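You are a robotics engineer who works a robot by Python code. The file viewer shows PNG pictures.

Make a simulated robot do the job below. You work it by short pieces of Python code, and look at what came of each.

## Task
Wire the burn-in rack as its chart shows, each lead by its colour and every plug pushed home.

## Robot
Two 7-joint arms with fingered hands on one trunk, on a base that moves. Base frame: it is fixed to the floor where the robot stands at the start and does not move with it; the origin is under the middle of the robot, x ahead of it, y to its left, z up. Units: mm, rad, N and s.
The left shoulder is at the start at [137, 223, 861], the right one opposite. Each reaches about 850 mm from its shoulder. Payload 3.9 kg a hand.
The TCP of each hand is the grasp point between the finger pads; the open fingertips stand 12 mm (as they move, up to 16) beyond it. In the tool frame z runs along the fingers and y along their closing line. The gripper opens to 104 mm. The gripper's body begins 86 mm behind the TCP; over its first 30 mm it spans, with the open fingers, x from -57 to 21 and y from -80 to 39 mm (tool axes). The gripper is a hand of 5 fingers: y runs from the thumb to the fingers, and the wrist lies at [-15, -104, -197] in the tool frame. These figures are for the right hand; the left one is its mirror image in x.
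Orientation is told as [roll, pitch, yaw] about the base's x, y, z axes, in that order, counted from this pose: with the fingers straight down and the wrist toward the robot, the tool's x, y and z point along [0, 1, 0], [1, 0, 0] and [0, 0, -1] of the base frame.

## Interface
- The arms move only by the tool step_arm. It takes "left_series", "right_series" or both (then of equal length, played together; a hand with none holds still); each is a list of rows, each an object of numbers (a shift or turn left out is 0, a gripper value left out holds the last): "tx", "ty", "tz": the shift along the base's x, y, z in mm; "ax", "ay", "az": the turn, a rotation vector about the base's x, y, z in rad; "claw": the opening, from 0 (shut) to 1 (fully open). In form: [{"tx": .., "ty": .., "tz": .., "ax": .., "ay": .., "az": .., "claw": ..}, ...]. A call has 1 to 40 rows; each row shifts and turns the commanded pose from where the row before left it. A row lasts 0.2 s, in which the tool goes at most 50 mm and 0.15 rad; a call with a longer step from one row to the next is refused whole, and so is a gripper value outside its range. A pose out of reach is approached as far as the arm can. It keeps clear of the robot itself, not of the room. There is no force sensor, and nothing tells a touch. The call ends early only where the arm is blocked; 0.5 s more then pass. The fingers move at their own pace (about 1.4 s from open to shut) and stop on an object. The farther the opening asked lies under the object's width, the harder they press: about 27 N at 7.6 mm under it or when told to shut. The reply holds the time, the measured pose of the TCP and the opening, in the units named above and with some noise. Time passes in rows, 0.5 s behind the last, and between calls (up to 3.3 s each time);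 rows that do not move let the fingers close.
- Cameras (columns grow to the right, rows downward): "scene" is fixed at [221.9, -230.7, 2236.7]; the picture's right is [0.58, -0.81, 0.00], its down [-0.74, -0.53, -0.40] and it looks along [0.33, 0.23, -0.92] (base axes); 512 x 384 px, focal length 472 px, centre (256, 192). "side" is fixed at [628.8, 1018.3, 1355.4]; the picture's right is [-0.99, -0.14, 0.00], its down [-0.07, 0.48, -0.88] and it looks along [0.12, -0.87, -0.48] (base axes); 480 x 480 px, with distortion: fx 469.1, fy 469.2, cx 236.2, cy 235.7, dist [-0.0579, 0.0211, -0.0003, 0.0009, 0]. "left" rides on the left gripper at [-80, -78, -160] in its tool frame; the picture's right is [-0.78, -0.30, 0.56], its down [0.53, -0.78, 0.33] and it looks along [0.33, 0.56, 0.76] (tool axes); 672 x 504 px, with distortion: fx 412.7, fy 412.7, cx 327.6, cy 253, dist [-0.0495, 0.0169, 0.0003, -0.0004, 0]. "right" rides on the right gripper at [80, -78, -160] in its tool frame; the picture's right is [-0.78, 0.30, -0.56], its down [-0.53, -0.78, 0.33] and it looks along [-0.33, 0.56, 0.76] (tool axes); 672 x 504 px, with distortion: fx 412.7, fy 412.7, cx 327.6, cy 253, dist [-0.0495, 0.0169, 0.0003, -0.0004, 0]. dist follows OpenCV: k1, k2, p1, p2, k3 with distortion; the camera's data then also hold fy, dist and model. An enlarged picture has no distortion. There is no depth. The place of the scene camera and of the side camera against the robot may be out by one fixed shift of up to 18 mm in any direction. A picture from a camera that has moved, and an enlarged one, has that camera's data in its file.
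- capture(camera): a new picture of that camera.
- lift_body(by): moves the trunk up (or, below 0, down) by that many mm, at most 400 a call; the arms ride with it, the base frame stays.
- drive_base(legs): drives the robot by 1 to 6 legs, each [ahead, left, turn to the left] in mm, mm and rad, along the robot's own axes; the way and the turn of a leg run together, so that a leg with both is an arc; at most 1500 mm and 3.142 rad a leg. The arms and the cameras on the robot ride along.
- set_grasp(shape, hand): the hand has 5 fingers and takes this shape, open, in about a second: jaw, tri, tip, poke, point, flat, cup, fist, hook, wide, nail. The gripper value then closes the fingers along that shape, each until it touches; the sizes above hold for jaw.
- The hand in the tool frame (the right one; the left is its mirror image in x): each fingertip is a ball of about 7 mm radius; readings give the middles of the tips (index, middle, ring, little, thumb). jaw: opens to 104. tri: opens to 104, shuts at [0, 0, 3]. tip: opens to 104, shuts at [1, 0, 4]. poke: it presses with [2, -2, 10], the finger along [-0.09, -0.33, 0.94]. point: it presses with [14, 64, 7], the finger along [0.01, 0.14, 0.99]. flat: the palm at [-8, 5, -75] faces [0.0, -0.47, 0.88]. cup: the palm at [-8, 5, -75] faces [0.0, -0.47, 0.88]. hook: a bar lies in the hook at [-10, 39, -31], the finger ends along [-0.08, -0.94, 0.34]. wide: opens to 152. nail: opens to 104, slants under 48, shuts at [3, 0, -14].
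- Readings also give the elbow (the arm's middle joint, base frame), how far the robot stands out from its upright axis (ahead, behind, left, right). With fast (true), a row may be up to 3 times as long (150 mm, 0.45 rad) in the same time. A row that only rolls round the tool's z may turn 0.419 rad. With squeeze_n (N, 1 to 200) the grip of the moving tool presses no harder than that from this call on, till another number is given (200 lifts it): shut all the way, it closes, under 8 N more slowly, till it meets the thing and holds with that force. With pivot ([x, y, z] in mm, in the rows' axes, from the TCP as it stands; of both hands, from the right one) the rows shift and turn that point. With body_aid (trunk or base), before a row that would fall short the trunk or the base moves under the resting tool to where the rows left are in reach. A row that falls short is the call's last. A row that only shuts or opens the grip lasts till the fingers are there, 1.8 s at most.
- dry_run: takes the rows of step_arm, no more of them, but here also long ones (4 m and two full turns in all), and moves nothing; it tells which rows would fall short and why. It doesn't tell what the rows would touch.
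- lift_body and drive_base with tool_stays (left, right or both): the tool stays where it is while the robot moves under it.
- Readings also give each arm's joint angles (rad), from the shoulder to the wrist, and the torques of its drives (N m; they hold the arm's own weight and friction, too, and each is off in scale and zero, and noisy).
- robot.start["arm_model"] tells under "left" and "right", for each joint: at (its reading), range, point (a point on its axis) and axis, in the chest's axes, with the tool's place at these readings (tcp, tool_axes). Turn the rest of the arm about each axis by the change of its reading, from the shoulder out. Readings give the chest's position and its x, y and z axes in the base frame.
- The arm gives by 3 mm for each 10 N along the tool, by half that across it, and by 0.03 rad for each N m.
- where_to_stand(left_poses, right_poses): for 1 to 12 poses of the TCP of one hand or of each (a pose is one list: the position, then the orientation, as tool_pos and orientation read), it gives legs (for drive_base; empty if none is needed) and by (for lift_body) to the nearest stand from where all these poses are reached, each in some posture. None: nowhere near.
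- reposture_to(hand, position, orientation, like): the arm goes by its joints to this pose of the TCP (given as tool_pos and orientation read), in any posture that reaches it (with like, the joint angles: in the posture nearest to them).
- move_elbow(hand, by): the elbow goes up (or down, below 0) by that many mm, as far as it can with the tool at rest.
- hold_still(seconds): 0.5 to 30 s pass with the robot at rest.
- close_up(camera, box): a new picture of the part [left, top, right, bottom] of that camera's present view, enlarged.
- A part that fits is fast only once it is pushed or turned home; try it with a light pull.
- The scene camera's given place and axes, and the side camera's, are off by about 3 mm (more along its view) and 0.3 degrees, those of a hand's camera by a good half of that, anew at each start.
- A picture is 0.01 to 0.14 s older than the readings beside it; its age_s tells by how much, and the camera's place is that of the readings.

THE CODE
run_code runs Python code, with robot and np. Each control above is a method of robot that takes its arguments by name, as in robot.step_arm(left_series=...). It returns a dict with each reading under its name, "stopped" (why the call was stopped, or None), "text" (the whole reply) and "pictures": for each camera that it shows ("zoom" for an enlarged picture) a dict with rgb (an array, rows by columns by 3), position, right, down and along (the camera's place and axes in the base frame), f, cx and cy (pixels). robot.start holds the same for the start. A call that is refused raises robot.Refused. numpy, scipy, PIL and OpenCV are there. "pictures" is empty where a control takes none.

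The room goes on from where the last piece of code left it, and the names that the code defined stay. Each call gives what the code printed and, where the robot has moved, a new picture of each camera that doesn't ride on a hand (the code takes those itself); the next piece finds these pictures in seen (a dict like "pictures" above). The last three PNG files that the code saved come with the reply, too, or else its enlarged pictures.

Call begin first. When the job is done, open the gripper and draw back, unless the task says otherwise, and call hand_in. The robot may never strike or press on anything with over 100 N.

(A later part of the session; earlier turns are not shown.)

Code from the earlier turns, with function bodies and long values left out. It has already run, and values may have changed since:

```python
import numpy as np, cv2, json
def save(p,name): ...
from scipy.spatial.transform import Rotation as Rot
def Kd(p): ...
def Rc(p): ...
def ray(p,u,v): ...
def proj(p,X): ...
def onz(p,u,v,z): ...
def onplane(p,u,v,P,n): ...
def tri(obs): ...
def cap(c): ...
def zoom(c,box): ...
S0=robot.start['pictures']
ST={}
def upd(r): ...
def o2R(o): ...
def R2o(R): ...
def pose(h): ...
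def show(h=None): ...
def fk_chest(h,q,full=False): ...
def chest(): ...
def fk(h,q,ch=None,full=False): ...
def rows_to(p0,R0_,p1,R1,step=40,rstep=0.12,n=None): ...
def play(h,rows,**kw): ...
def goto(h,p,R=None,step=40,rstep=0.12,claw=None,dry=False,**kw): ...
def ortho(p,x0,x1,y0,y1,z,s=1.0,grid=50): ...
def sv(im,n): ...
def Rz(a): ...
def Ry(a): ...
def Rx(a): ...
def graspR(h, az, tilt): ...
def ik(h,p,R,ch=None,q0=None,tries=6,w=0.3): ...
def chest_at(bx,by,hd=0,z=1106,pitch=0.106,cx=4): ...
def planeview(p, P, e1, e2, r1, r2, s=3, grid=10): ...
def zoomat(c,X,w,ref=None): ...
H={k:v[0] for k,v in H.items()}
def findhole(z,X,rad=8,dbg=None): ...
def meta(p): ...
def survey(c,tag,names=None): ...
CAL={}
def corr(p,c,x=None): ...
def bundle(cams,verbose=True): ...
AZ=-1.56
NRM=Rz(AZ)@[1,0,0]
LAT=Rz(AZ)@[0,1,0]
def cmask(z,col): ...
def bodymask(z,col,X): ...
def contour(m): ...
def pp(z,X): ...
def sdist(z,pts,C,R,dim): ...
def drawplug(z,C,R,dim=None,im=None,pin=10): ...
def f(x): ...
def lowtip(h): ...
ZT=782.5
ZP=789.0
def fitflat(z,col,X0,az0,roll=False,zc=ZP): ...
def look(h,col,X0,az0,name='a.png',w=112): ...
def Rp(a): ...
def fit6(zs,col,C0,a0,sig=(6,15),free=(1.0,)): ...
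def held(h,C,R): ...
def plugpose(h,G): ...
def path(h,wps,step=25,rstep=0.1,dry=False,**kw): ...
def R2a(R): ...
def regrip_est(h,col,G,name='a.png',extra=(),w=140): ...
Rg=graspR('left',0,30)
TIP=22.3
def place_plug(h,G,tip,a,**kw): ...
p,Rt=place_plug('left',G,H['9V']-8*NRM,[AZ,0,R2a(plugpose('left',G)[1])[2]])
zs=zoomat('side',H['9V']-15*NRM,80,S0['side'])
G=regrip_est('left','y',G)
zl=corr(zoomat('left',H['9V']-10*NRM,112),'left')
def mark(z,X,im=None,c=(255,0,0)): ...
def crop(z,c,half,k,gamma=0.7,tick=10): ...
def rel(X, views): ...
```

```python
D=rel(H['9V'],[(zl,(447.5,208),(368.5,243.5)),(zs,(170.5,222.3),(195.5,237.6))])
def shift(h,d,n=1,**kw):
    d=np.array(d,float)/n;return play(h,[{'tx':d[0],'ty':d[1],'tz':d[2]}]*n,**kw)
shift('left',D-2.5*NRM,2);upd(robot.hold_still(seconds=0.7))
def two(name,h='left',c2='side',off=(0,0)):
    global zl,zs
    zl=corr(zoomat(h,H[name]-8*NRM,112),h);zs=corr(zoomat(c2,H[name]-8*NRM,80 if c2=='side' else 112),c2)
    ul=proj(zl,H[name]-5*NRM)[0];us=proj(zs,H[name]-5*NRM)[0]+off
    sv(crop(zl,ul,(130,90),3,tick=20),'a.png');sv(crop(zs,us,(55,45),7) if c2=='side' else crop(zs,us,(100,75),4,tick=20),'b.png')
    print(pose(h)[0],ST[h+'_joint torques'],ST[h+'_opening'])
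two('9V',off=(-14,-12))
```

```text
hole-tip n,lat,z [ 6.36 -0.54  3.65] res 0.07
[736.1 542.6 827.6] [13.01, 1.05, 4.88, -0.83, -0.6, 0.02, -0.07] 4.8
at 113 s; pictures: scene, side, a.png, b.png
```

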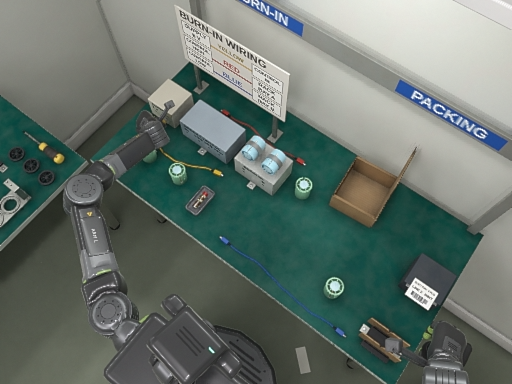

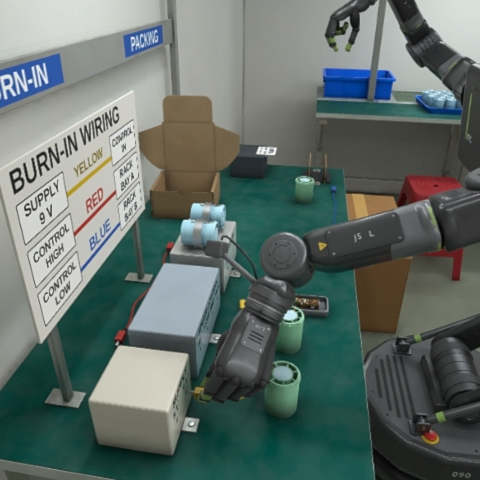

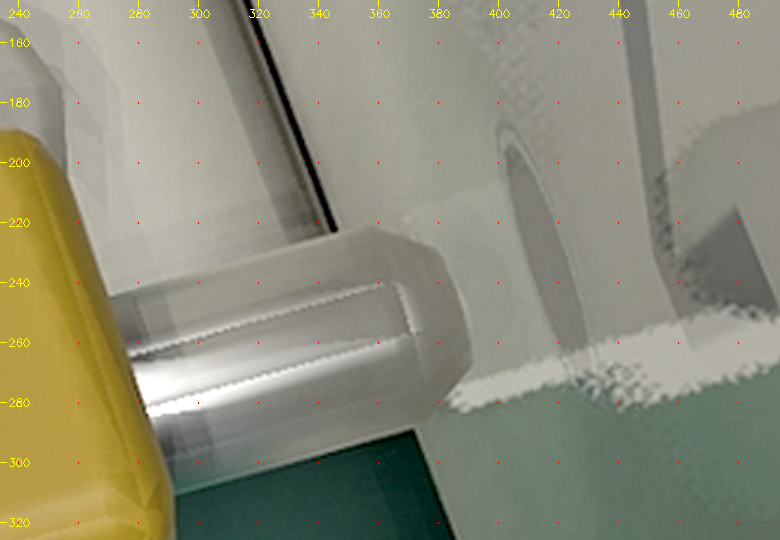

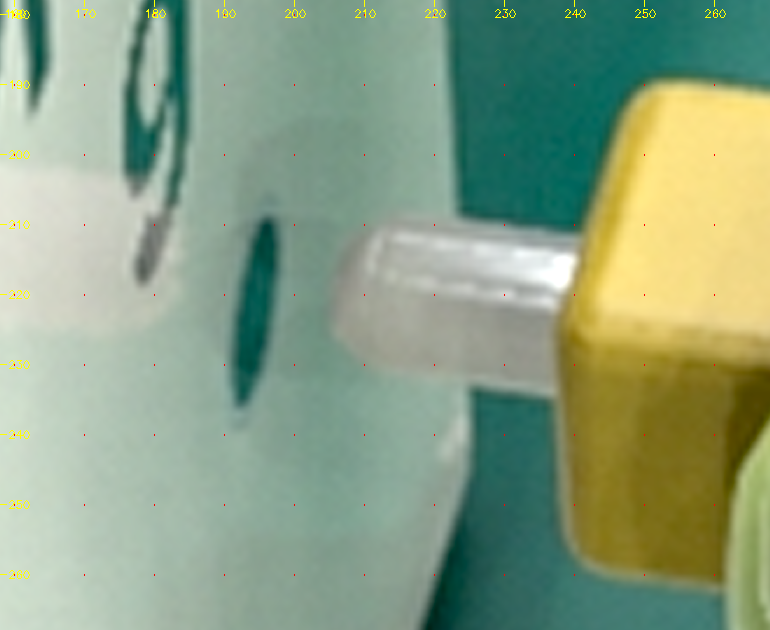

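```python
D=rel(H['9V'],[(zl,(416.5,233),(385,249)),(zs,(194.5,222.3),(206.5,220.3))])
def jac(h,q):
    p,R=fk(h,q);J=np.zeros((6,7))
    for i in range(7):
        q2=np.array(q,float);q2[i]+=1e-4;p2,R2=fk(h,q2)
        J[:3,i]=(p2-p)/1e-4/1000;J[3:,i]=Rot.from_matrix(R2@R.T).as_rotvec()/1e-4
    return J
def force(h,t0):
    J=jac(h,ST[h+'_joint angles'])[:3];dt=np.array(ST[h+'_joint torques'])-t0
    w=1/np.array([.7,.6,.5,.4,.12,.12,.1])
    F=np.linalg.lstsq(J.T*w[:,None],dt*w,rcond=None)[0];return np.array([F@NRM,F@LAT,F[2]])
shift('left',D-1.5*NRM)
T0=np.array(ST['left_joint torques'])
for i in range(3):
    shift('left',2*NRM);print(i,pose('left')[0],force('left',T0),ST['left_opening'])
two('9V',off=(-14,-12))
```

```text
hole-tip n,lat,z [ 2.94  0.72 -0.44] res 0.01
0 [739.3 543.8 826.2] [ 1.91  1.   -1.34] 4.9
1 [739.5 543.6 824.6] [ 3.23  1.26 -1.3 ] 5.3
2 [740.7 543.4 826.8] [ 4.86  0.61 -1.83] 4.7
[740.7 543.4 826.8] [13.9, -1.32, 5.79, -0.29, -0.62, 0.66, 0.12] 4.7
at 116 s; pictures: scene, side, a.png, b.png
```

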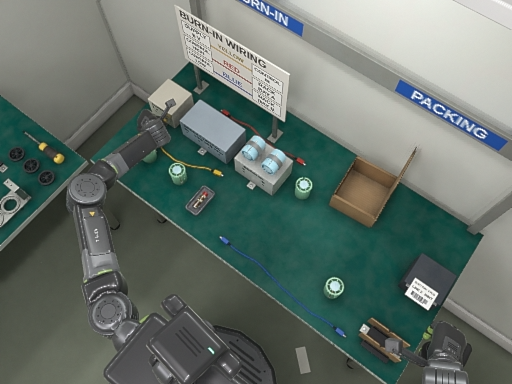

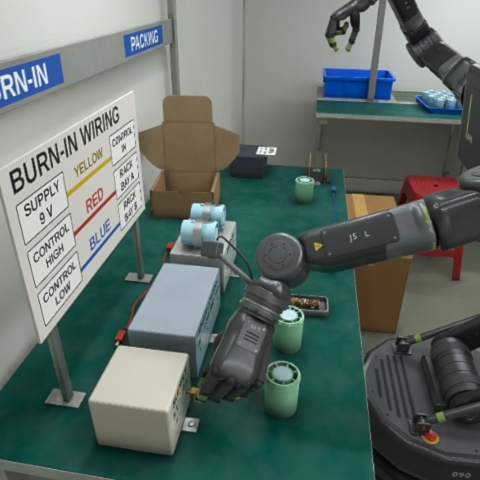

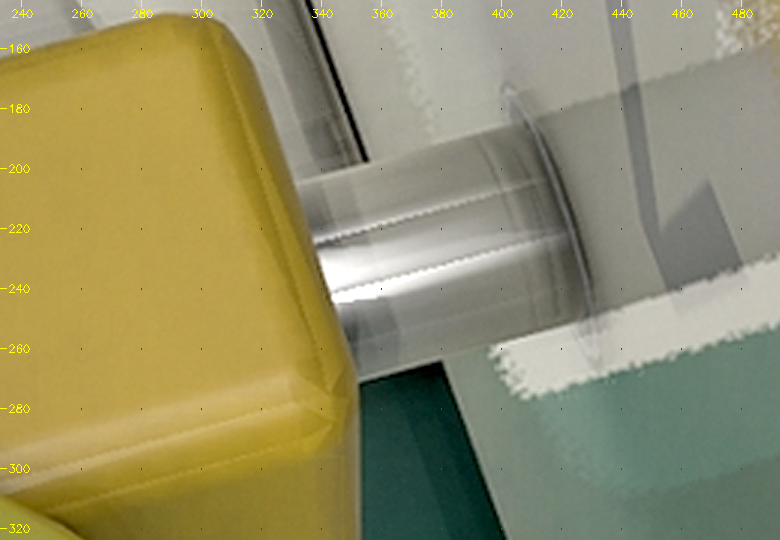

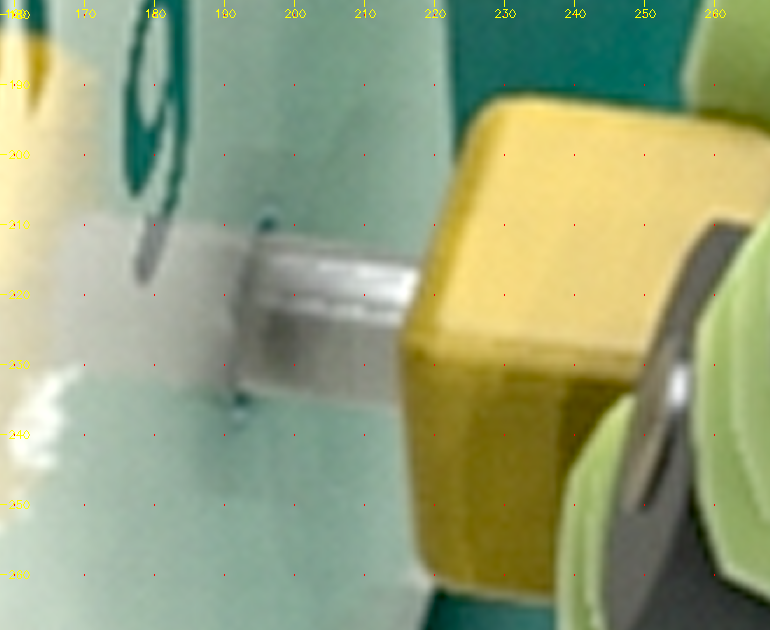

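```python
for i in range(4):
    shift('left',2*NRM);F=force('left',T0);print(i,pose('left')[0],F,ST['left_opening'],ST['left_fingertips'][0],ST['left_fingertips'][4])
    if F[0]>18: break
two('9V',off=(-14,-12))
save(zl,'a.png');save(zs,'b.png')
```

```text
0 [743.  542.9 826.9] [ 6.76  1.29 -2.76] 3.6 [-0.9, 7.5, 3.5] [0.7, -13.2, 2.8]
1 [743.4 543.8 827.6] [ 7.36  0.55 -2.23] 3.6 [-0.9, 7.5, 3.5] [0.7, -13.2, 2.8]
2 [744.5 544.4 827.3] [ 9.85  0.4  -1.95] 3.9 [-0.9, 7.5, 3.5] [1.9, -12.7, 2.8]
3 [744.8 544.6 827.2] [10.87 -0.01 -0.42] 3.9 [-0.9, 7.5, 3.5] [1.9, -12.7, 2.8]
[744.8 544.6 827.2] [16.81, -4.68, 7.72, -0.35, -0.65, 1.94, 0.27] 3.9
at 118 s; pictures: scene, side, a.png, b.png
```

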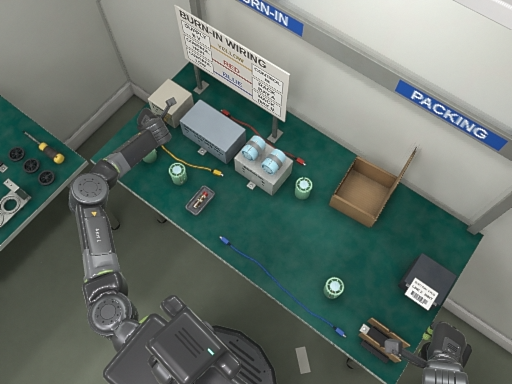

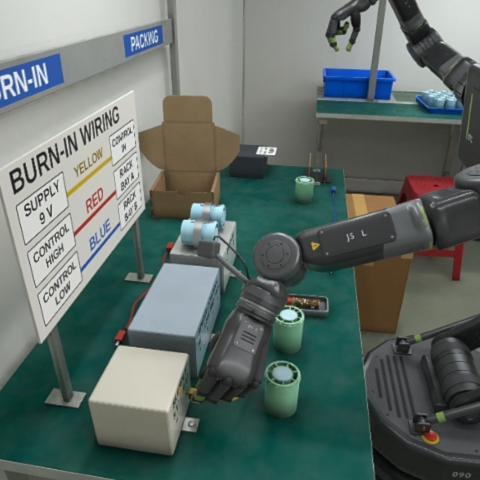

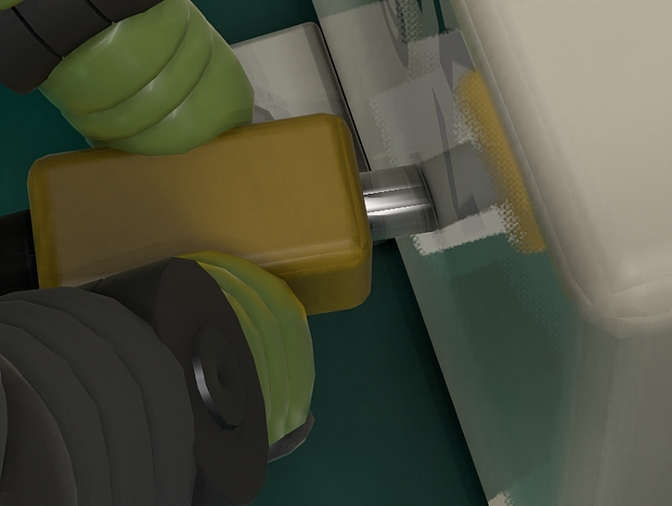

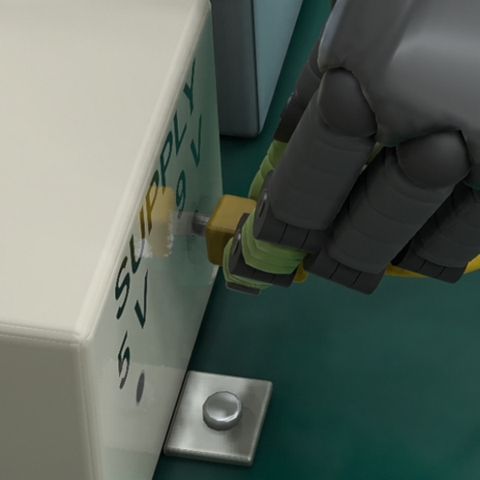

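```python
def sidecal(name,z,uv):
    o,r=ray(z,*uv);Hh=o+r*np.linalg.norm(H[name]-o);d=H[name]-Hh
    CAL['side']=np.r_[Rc(z).T@d,0,0,0];print('side shift',d)
sidecal('9V',zs,(194.5,222.3));zs=corr(zs,'side')
def plugfit(name,col,gap,zz,a0=None):
    C0=H[name]-(12.85+gap)*NRM
    Cf,a,Cs,e=fit6(zz,col,C0,np.array([AZ,0,0]) if a0 is None else np.array(a0),sig=(3,10))
    ims=[mark(q,H[name],drawplug(q,c,Rp(a),pin=9.45)) for q,c in zip(zz,Cs)]
    hh=ims[0].shape[0];sv(np.hstack([cv2.resize(i,None,fx=hh/i.shape[0],fy=hh/i.shape[0]) for i in ims]),'c.png')
    f=Cf+Rp(a)@[12.85,0,0]-H[name];print('angles',a-[AZ,0,0],'front-hole',np.array([f@NRM,f@LAT,f[2]]),'cost',round(e,1));return Cf,a
plugfit('9V','y',5,[zl,zs],[-8,0,0]);print(ST['left_orientation'])
```

```text
side shift [-3.55  1.21 -2.  ]
angles [-6.8  -2.7   1.59] front-hole [-4.88  1.83  1.45] cost 87.4
[-0.492, -0.002, 1.595]
at 118 s; pictures: c.png
```

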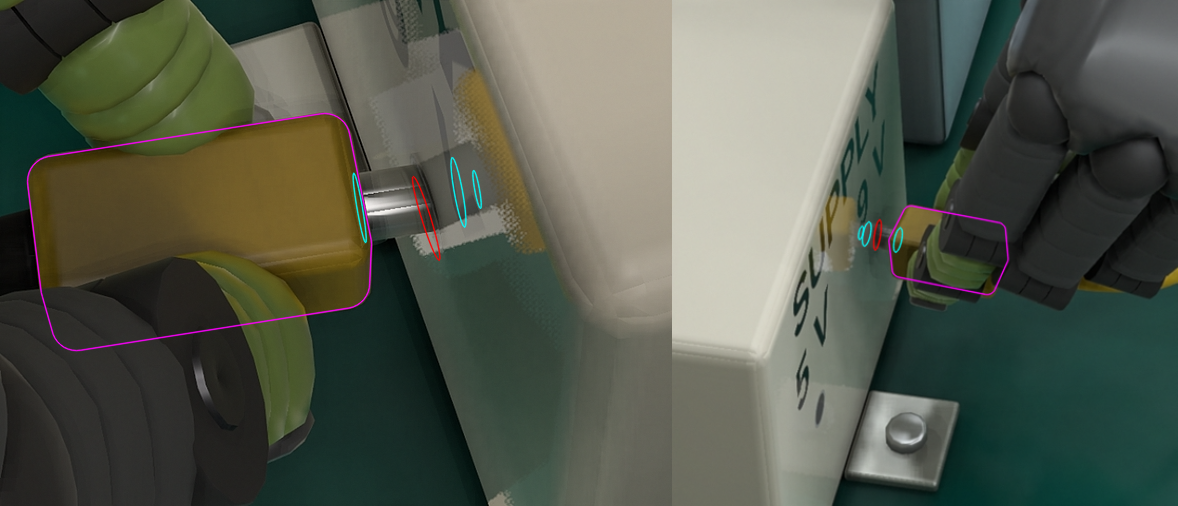

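```python
def swing(h,P,daz,dele,n=2,push=0):
    rv=Rot.from_matrix(Rz(daz)@Rz(AZ)@Ry(-dele)@Rz(-AZ)).as_rotvec()/n;d=NRM*push/n
    return play(h,[{'ax':rv[0],'ay':rv[1],'az':rv[2],'tx':d[0],'ty':d[1]}]*n,pivot=[float(v) for v in (np.array(P)-pose(h)[0])])
swing('left',H['9V'],6,2.5,3);upd(robot.hold_still(seconds=0.7))
print(pose('left')[0],force('left',T0),ST['left_opening'],ST['left_fingertips'][0],ST['left_fingertips'][4])
def pics(name,h='left',c2='side'):
    global zl,zs
    zl=corr(zoomat(h,H[name]-10*NRM,112),h);zs=corr(zoomat(c2,H[name]-10*NRM,80 if c2=='side' else 112),c2);return [zl,zs]
plugfit('9V','y',4,pics('9V'))
```

```text
[747.  540.8 825. ] [ 8.76  1.92 -0.54] 4.1 [-0.9, 7.5, 3.5] [0.1, -12.9, 2.8]
angles [ 3.61 -2.28 -1.77] front-hole [-1.57 -0.17  0.95] cost 107.9
at 120 s; pictures: scene, side, c.png
```

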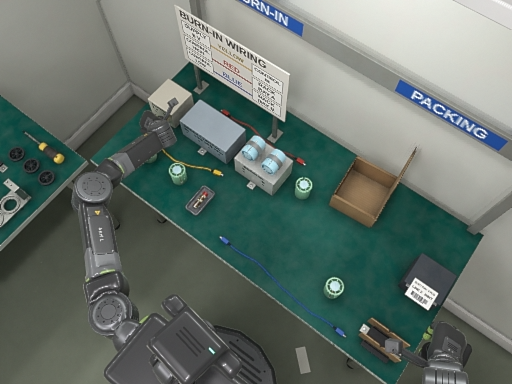

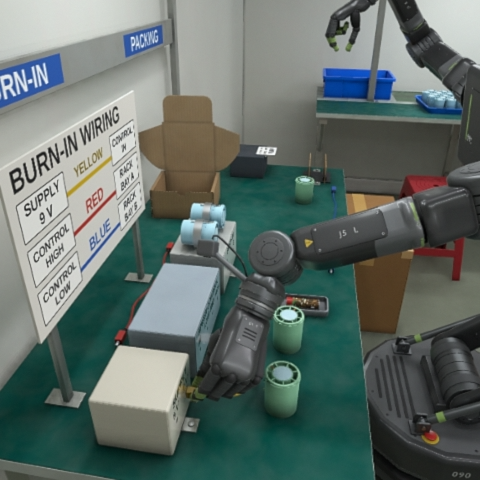

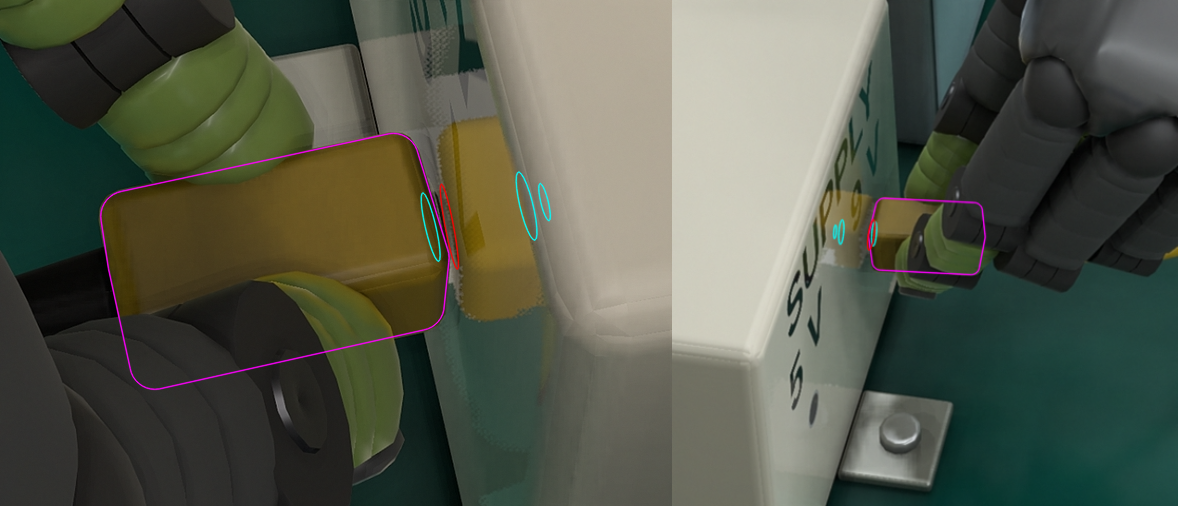

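```python
swing('left',H['9V'],-1.5,1.0,2,push=2);print(pose('left')[0],force('left',T0))
plugfit('9V','y',1,pics('9V'));a1=crop(zs,proj(zs,H['9V'])[0],(50,55),5)
for i in range(2):
    shift('left',2*NRM);F=force('left',T0);print(i,pose('left')[0],F,ST['left_opening'],ST['left_fingertips'][0],ST['left_fingertips'][4])
plugfit('9V','y',1,pics('9V'));a2=crop(zs,proj(zs,H['9V'])[0],(50,55),5)
sv(np.hstack([a1,a2]),'a.png');sv(crop(zl,proj(zl,H['9V'])[0],(130,130),3,tick=20),'b.png')
```

```text
[748.1 541.8 824.4] [9.18 2.58 0.02]
angles [ 2.13 -1.11 -2.41] front-hole [-0.38  0.11  0.72] cost 89.7
0 [749.3 541.4 825.6] [12.93  2.71 -0.32] 4.1 [-0.9, 7.5, 3.5] [0.1, -12.9, 2.8]
1 [749.6 541.5 825.6] [15.71  4.17 -1.79] 4.1 [-0.9, 7.5, 3.5] [0.1, -12.9, 2.8]
angles [ 0.86 -1.6  -1.64] front-hole [-0.82  0.32  0.26] cost 72.8
at 122 s; pictures: scene, side, c.png, a.png, b.png
```

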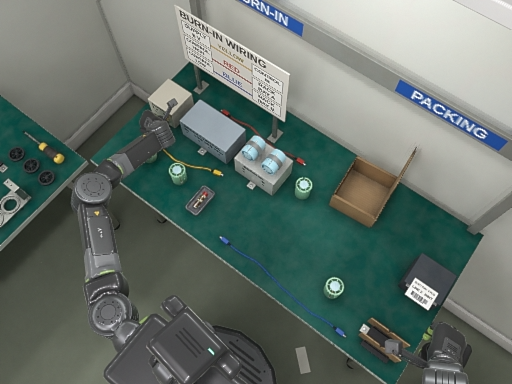

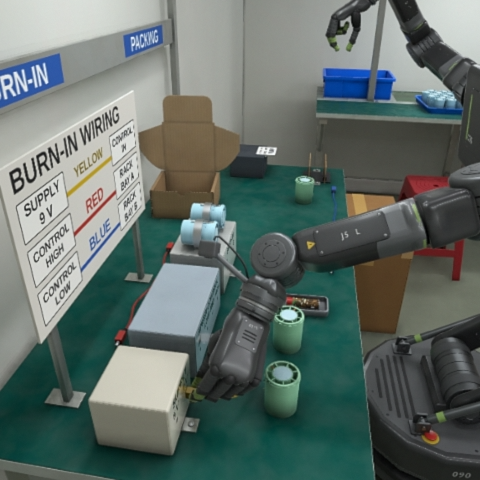

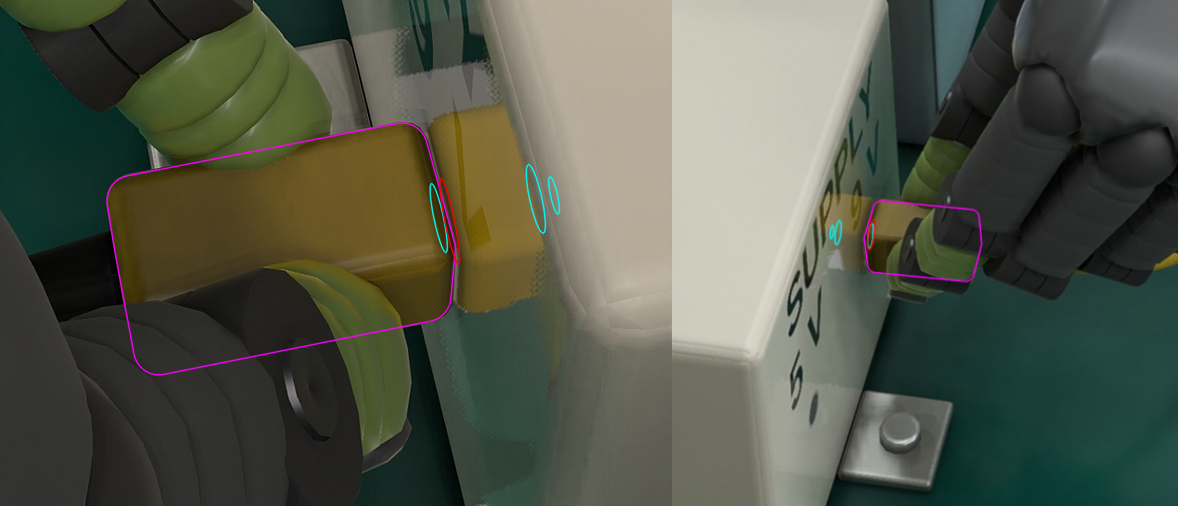

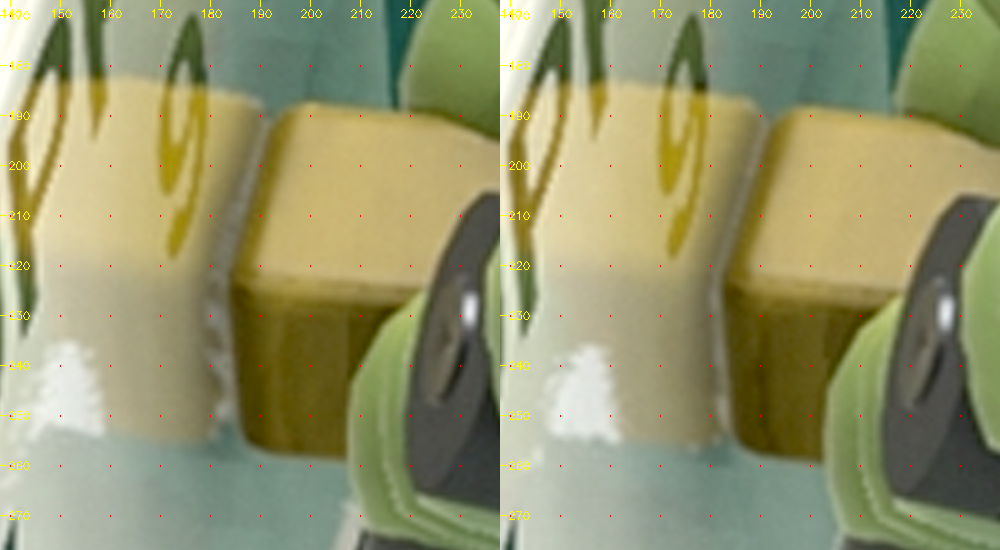

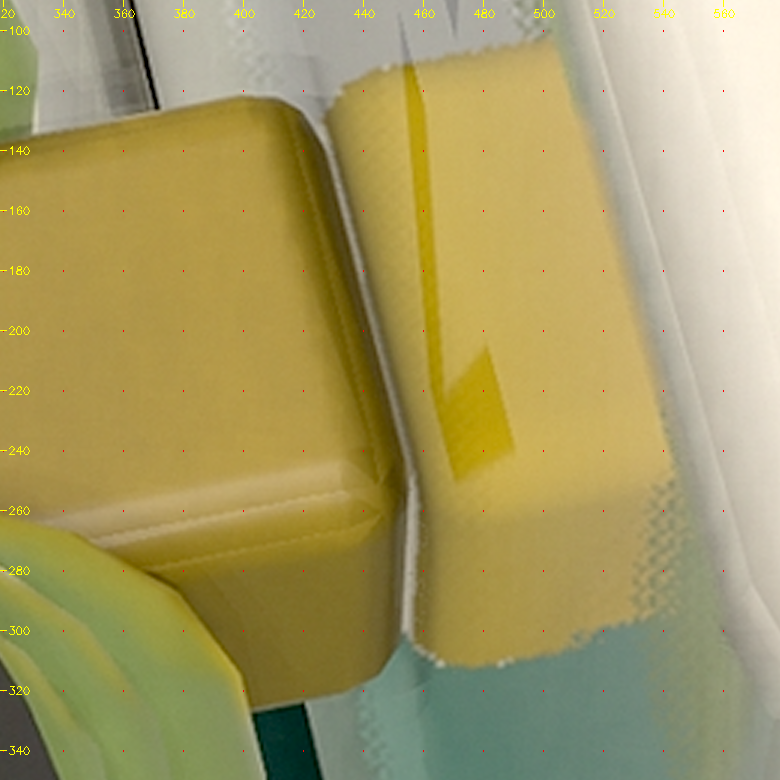

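```python
for i in range(8):
    shift('left',-2*NRM);F=force('left',T0);print(i,pose('left')[0],F)
    if F[0]<-3.5: break
pics('9V');a1=crop(zs,proj(zs,H['9V'])[0],(50,55),5)
sv(np.hstack([a2,a1]),'a.png');sv(crop(zl,proj(zl,H['9V'])[0],(130,130),3,tick=20),'b.png')
```

```text
0 [749.4 541.4 825.5] [12.97  3.33 -1.29]
1 [748.9 541.4 825.2] [ 9.33  1.27 -0.08]
2 [747.4 542.  825.4] [ 8.35  2.19 -0.89]
3 [747.3 541.7 824.5] [4.16 0.1  0.72]
4 [747.3 542.1 824.8] [ 2.96  0.94 -0.03]
5 [745.1 540.7 825.2] [-0.09  2.48 -1.33]
6 [746.2 540.4 824.3] [-3.38  2.15  0.35]
7 [745.9 540.4 824.4] [-7.89  1.2   2.13]
at 127 s; pictures: scene, side, a.png, b.png
```

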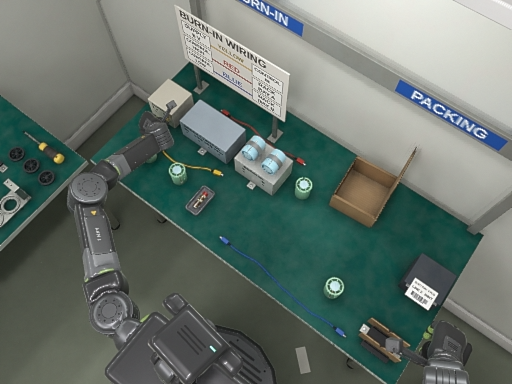

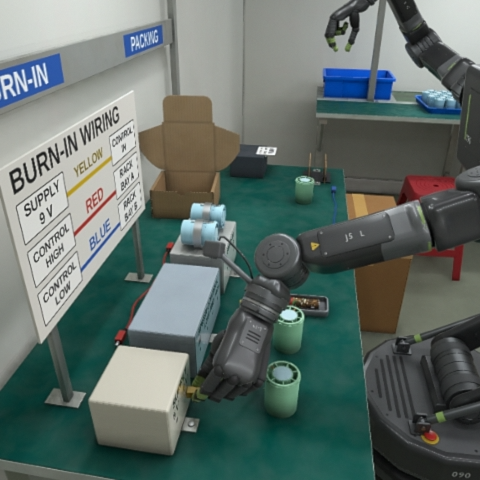

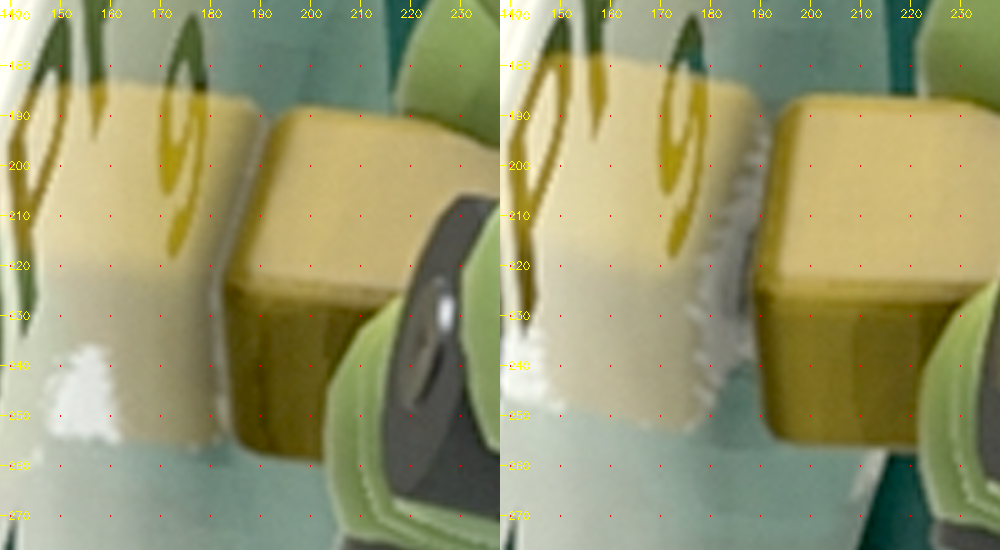

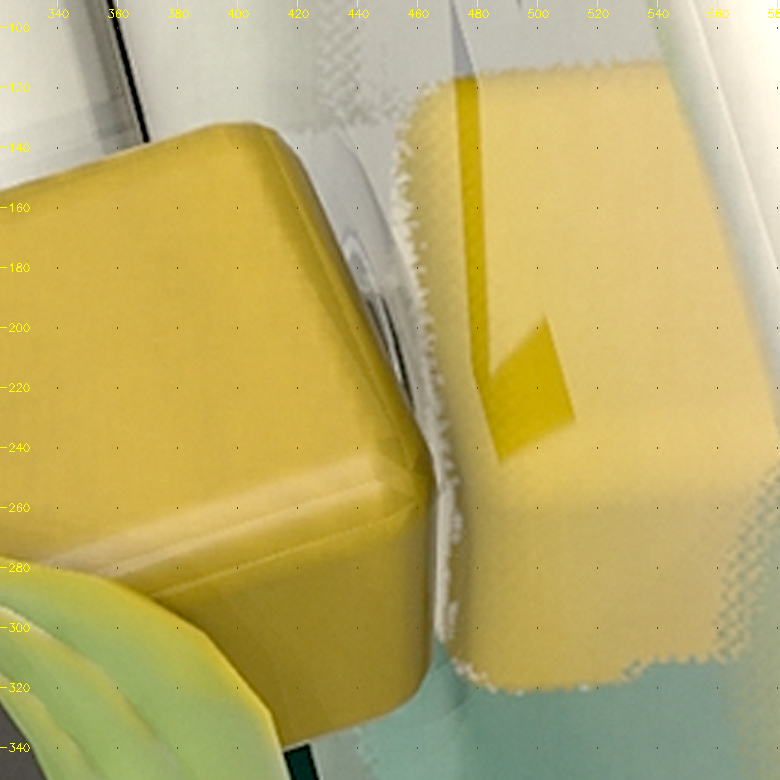

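```python
shift('left',16*NRM,5);print(pose('left')[0],force('left',T0))
upd(robot.hold_still(seconds=0.5))
plugfit('9V','y',0.3,pics('9V'));a1=crop(zs,proj(zs,H['9V'])[0],(50,55),5)
swing('left',H['9V'],-3,0,3,push=-8);print(pose('left')[0],force('left',T0))
plugfit('9V','y',0.3,pics('9V'))
play('left',[{'claw':0.25}]);print(pose('left')[0],force('left',T0))
plugfit('9V','y',0.3,pics('9V'));a2=crop(zs,proj(zs,H['9V'])[0],(50,55),5)
sv(np.hstack([a1,a2]),'a.png');sv(crop(zl,proj(zl,H['9V'])[0],(130,130),3,tick=20),'b.png')
```

```text
[749.4 543.8 826.4] [11.13  2.5  -0.62]
angles [-2.51 -0.45 -0.02] front-hole [-1.61  0.67  2.19] cost 102.6
[748.2 542.3 824.7] [ 3.52  1.75 -0.39]
angles [ 0.49 -0.39 -3.01] front-hole [-0.94 -0.79  0.97] cost 75.0
[749.2 542.2 824.5] [ 0.88  0.89 -1.03]
angles [ 0.05  0.86 -1.32] front-hole [-0.67  0.41  0.95] cost 66.3
at 131 s; pictures: scene, side, c.png, a.png, b.png
```

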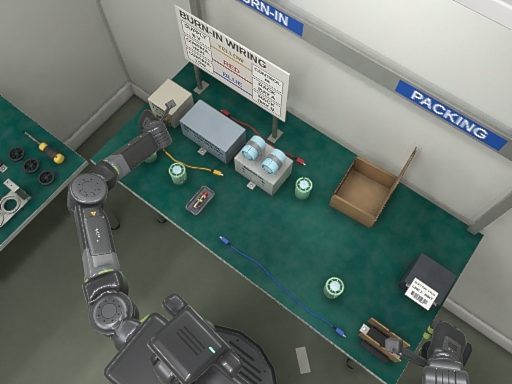

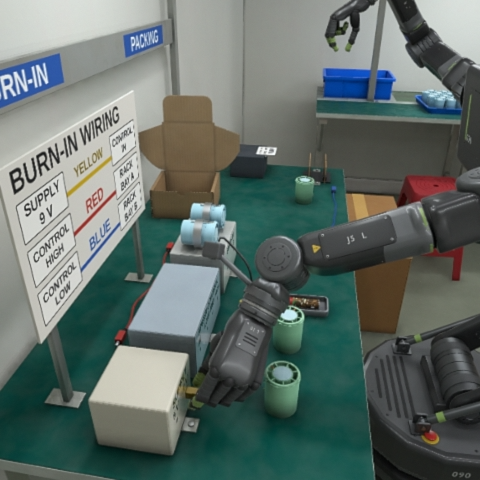

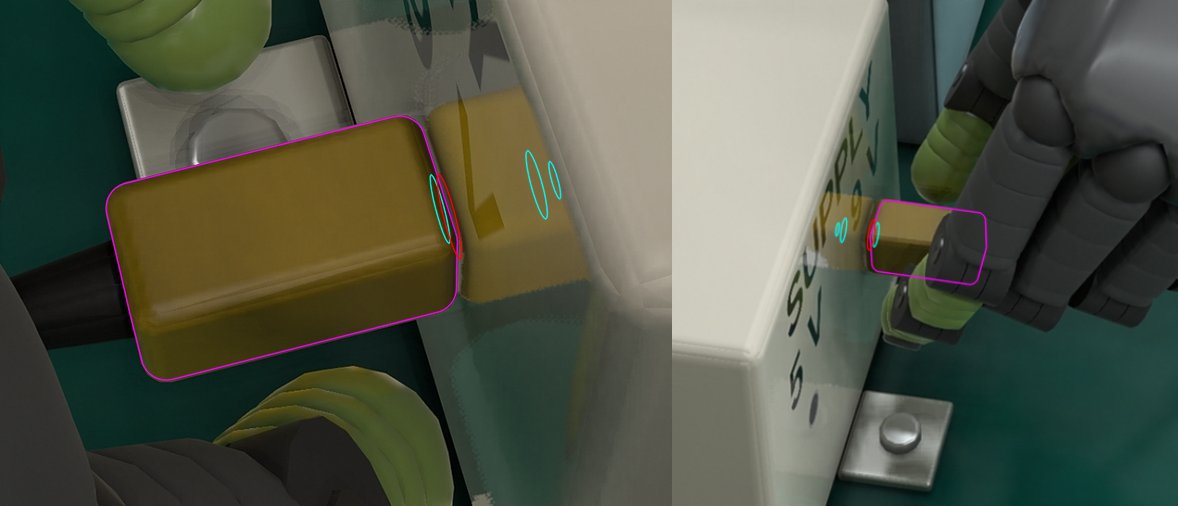

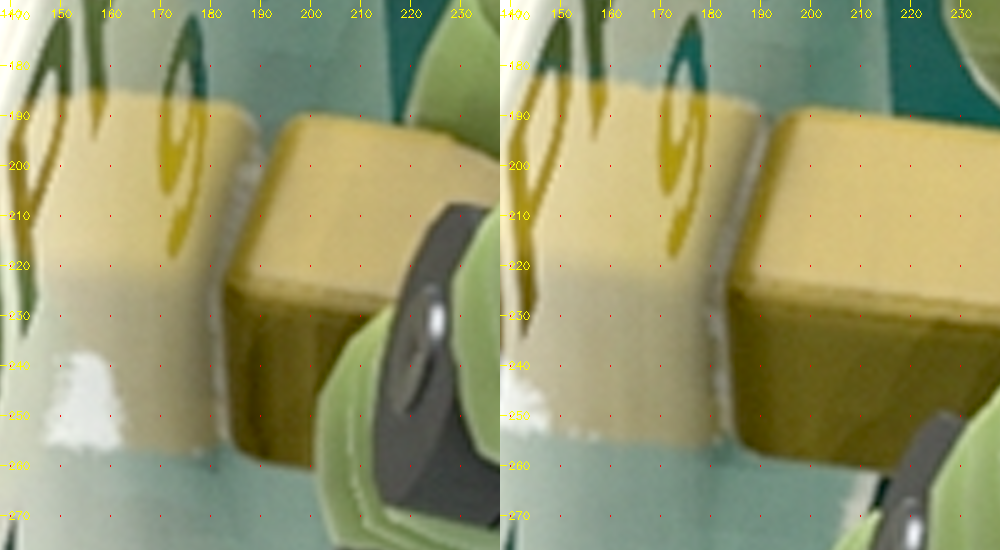

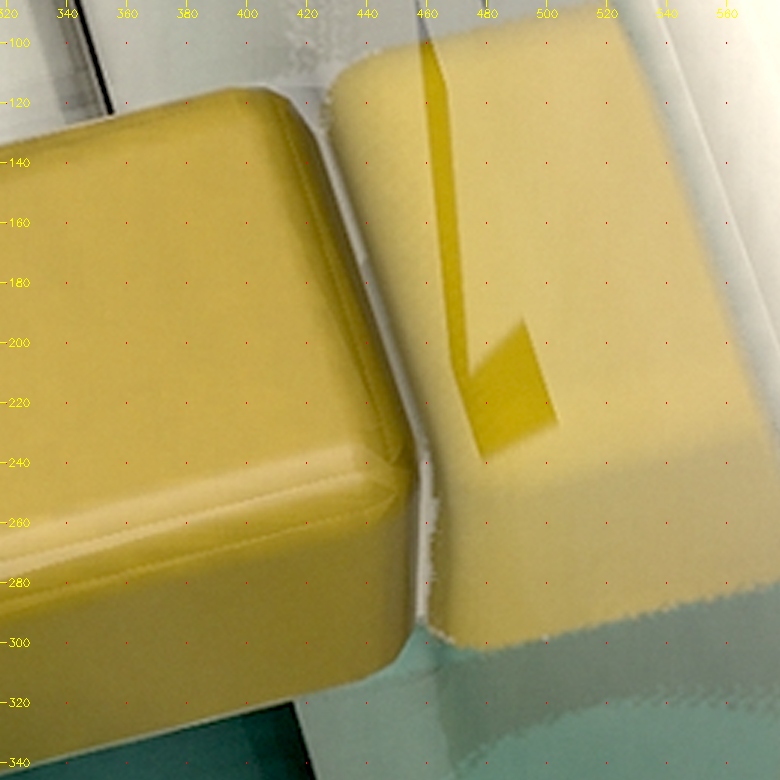

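```python
p,R=pose('left')
path('left',[(p+[-3,0,25],None),(p+[-8,0,90],None)],step=15)
path('left',[([700,400,940],graspR('left',-30,30)),([680,290,900],graspR('left',-70,30))],step=30)
La=corr(cap('left'),'left');save(La,'a.png')
sv(ortho(seen['scene'],480,900,50,680,ZT,1.6),'b.png')
save(zoom('side',[130,230,350,450]),'c.png')
```

```text
left at [741.  542.6 914.5] err [-0.2  0.4  0. ] 0.0 q [ 1.83  1.12 -1.92  1.17  0.91 -1.07  2.12] open 28.5
left at [678.8 290.  900.4] err [-1.2  0.   0.4] 0.006 q [ 1.82  1.36 -1.89  1.74  1.39 -0.6   1.01] open 28.5
at 136 s; pictures: scene, side, a.png, b.png, c.png
```

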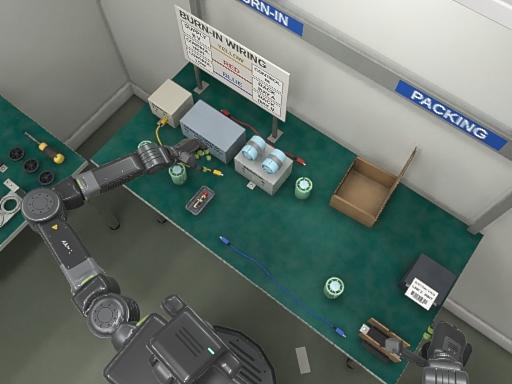

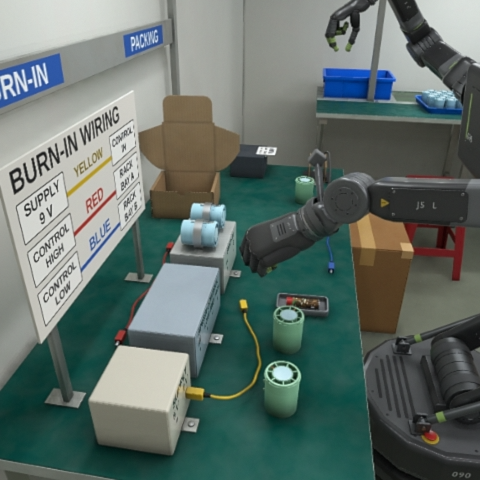

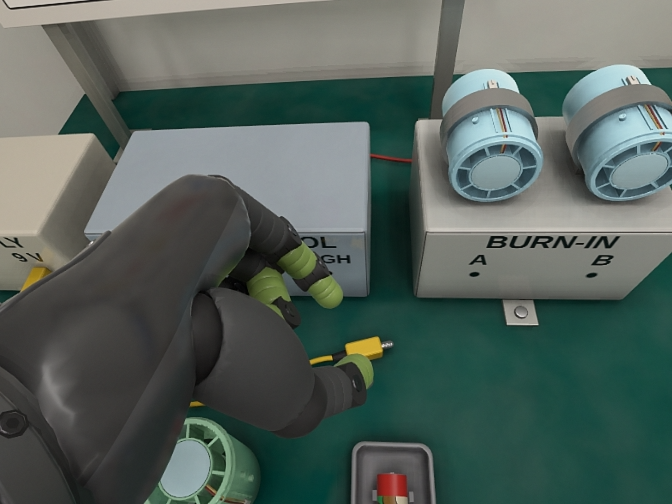

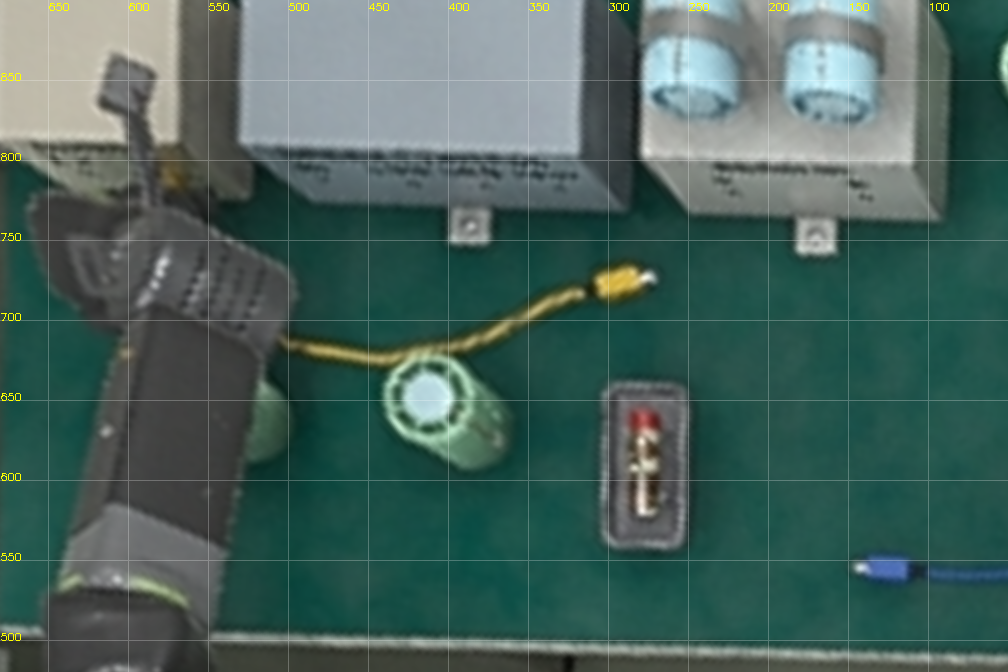

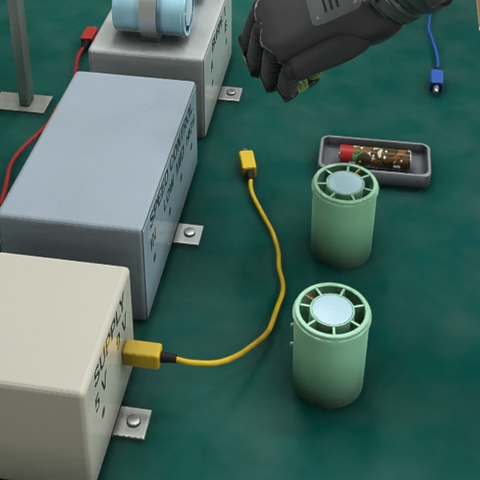

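```python
C,az=look('left','y',[715,283,ZP],-75,'a.png')
goto('left',[680,290,930],graspR('left',-86,30),claw=0.22)
upd(robot.hold_still(seconds=0.5))
p,R=pose('left')
z=corr(zoomat('side',p+[-20,20,40],130,S0['side']),'side');r_=p-z['position'];r_/=np.linalg.norm(r_)
e1=-R[:,1];e2=np.cross(e1,r_);print(e1@r_,e2,ST['left_opening'],ST['left_fingertips'])
sv(planeview(z,p-r_*40,e1,e2,(-70,110),(-50,110),4),'b.png')
```

```text
plug [710.08 279.06 789.  ] -75.9 res 0.06
left at [680.1 290.3 930.8] [-0.523, 0.003, 0.068] err [0.1 0.3 0.8] 0.004 q [ 1.82  1.31 -1.81  1.56  1.92 -0.72  0.33]
-0.007716865423026627 [ 0.04 -0.5   0.87] 23.0 [[-0.5, 18.2, 4.7], [7.8, -4.3, -48.1], [25.2, -6.7, -56.0], [36.8, -7.8, -62.2], [-0.3, -18.6, 3.1]]
at 138 s; pictures: scene, side, a.png, b.png
```

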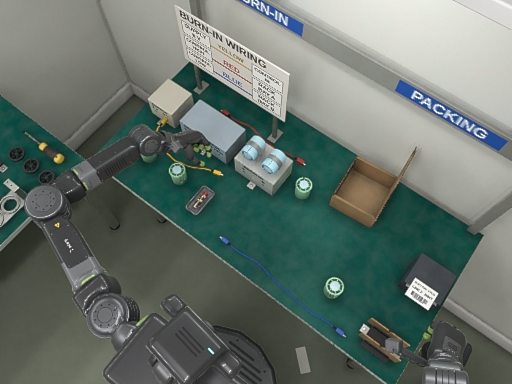

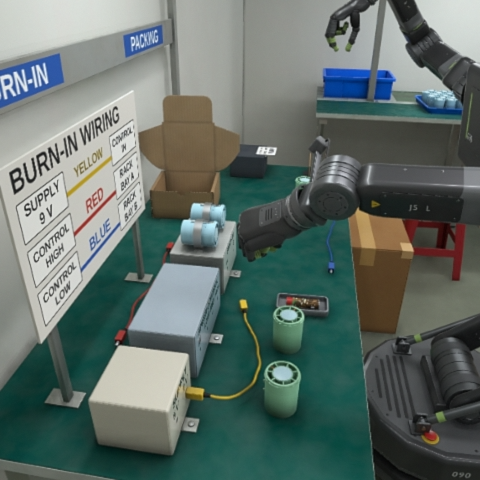

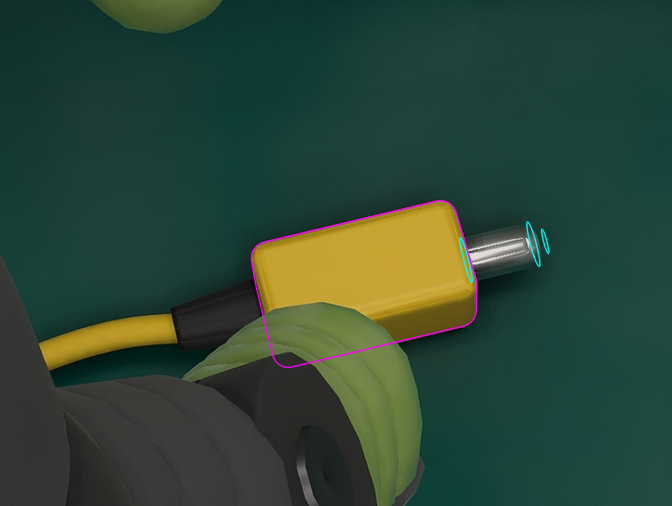

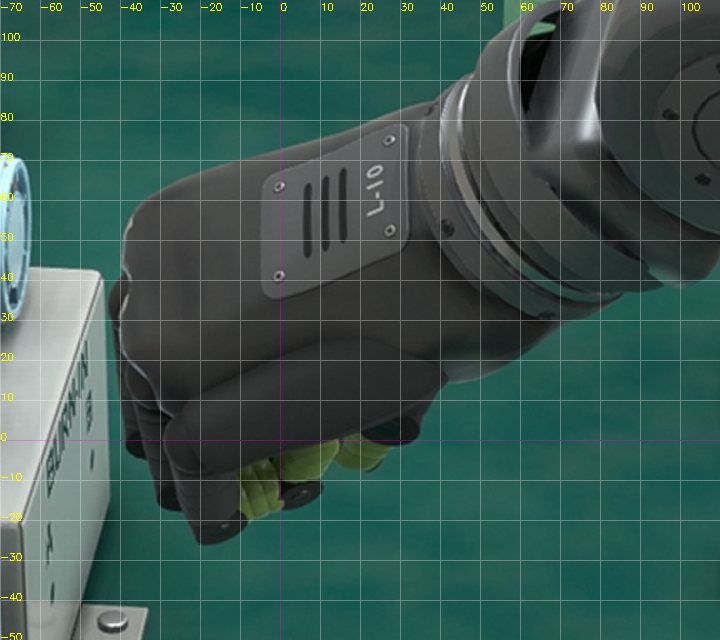

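```python
def approach(h,col,C,az,tilt=30,claw=0.22,back=4.4):
    Rg=graspR(h,az,tilt)
    goto(h,C+Rz(az)@[-20,0,62],Rg,step=25,claw=claw)
    zs_=[pose(h)[0][2]-62]
    C,az=look(h,col,C,az,'a.png')
    p,R=pose(h);tg=C+Rz(az)@[-back,0,0];tg[2]=p[2]-38
    goto(h,tg,graspR(h,az,tilt),step=15);zs_.append(pose(h)[0][2]-24)
    C,az=look(h,col,C,az,'a.png')
    p,R=pose(h);tg=C+Rz(az)@[-back,1.0 if h=='left' else -1.0,0];tg[2]=p[2]-12
    goto(h,tg,graspR(h,az,tilt),step=8);zs_.append(pose(h)[0][2]-12)
    C,az=look(h,col,C,az,'a.png')
    print('z est',np.array(zs_))
    return C,az,np.mean(zs_)+12
def grab(h,col,C,az,znow,zg=792.2,back=4.4,sq=25):
    p,R=pose(h);tg=C+Rz(az)@[-back,1.0 if h=='left' else -1.0,0];d=tg-p;d[2]=zg-znow
    shift(h,d,2);print(pose(h)[0],ST[h+'_joint torques'],lowtip(h)[:,2])
    play(h,[{'claw':0.0}],squeeze_n=sq);upd(robot.hold_still(seconds=0.5))
    C,az=look(h,col,C,az,'a.png',w=140);G=held(h,C,Rz(az))
    play(h,[{'tz':4},{'tz':8},{'tz':12}]);upd(robot.hold_still(seconds=2))
    return regrip_est(h,col,G,'b.png')
C,az,zn=approach('left','y',C,az)
save(zoom('side',[170,220,330,380]),'c.png')
```

```text
left at [704.8 297.2 849. ] [-0.522, 0.002, 0.243] err [-0.4  -1.26 -2.  ] 0.004 q [ 1.69  1.24 -1.92  1.51  1.73 -0.45  0.6 ]
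plug [711.44 280.31 789.  ] -75.5 res 0.06
left at [711.3 285.4 812.9] [-0.533, -0.001, 0.258] err [0.96 0.83 1.9 ] 0.011 q [ 1.62  1.19 -1.92  1.49  1.65 -0.36  0.69]
plug [709.74 278.43 789.  ] -75.3 res 0.15
left at [708.2 281.9 801.1] [-0.52, -0.002, 0.259] err [-1.39 -1.04  0.2 ] 0.004 q [ 1.6   1.19 -1.94  1.5   1.59 -0.34  0.74]
plug [710.31 278.67 789.  ] -75.5 res 0.04
z est [787.  788.9 789.1]
at 141 s; pictures: scene, side, a.png, c.png
```

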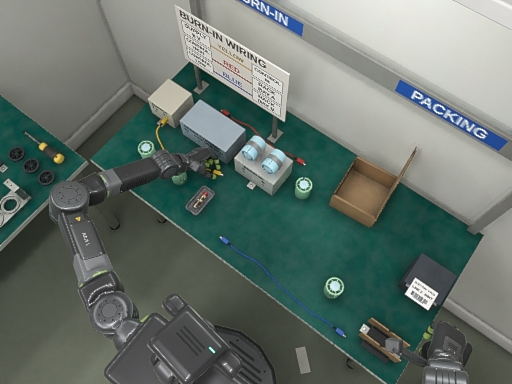

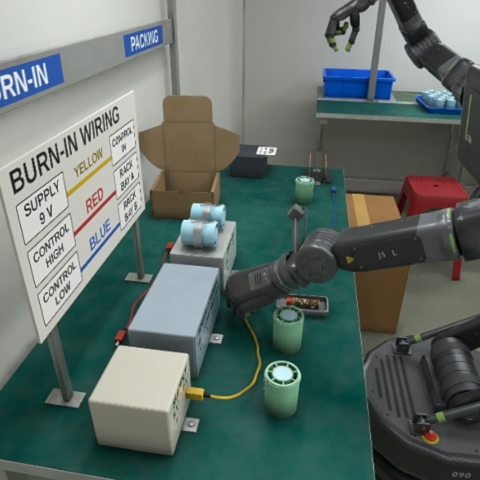

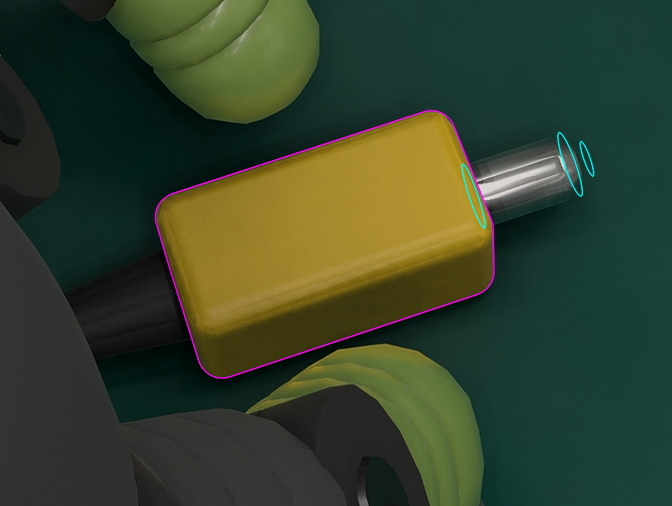

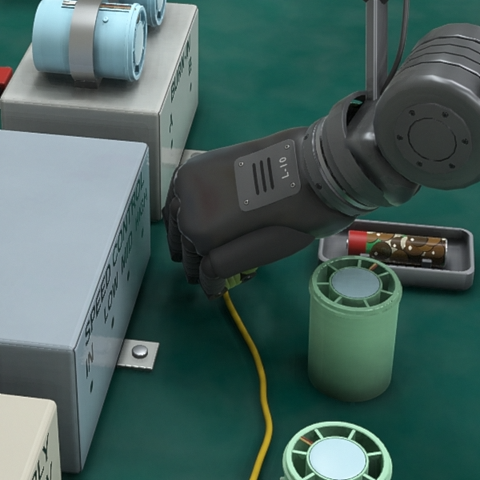

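```python
G=grab('left','y',C,az,zn)
```

```text
[712.4 284.  793.3] [11.72, 1.07, 6.74, 0.1, 0.02, 0.85, -0.02] [789.51 790.72]
plug [712.59 280.31 789.  ] -79.9 res 0.1
held [710.57 278.67 811.44] [-78.21   0.08  -0.76] in tool [-1.48 -1.5   6.9 ] cost 42.5 open 9.4
at 147 s; pictures: scene, side, a.png, b.png
```

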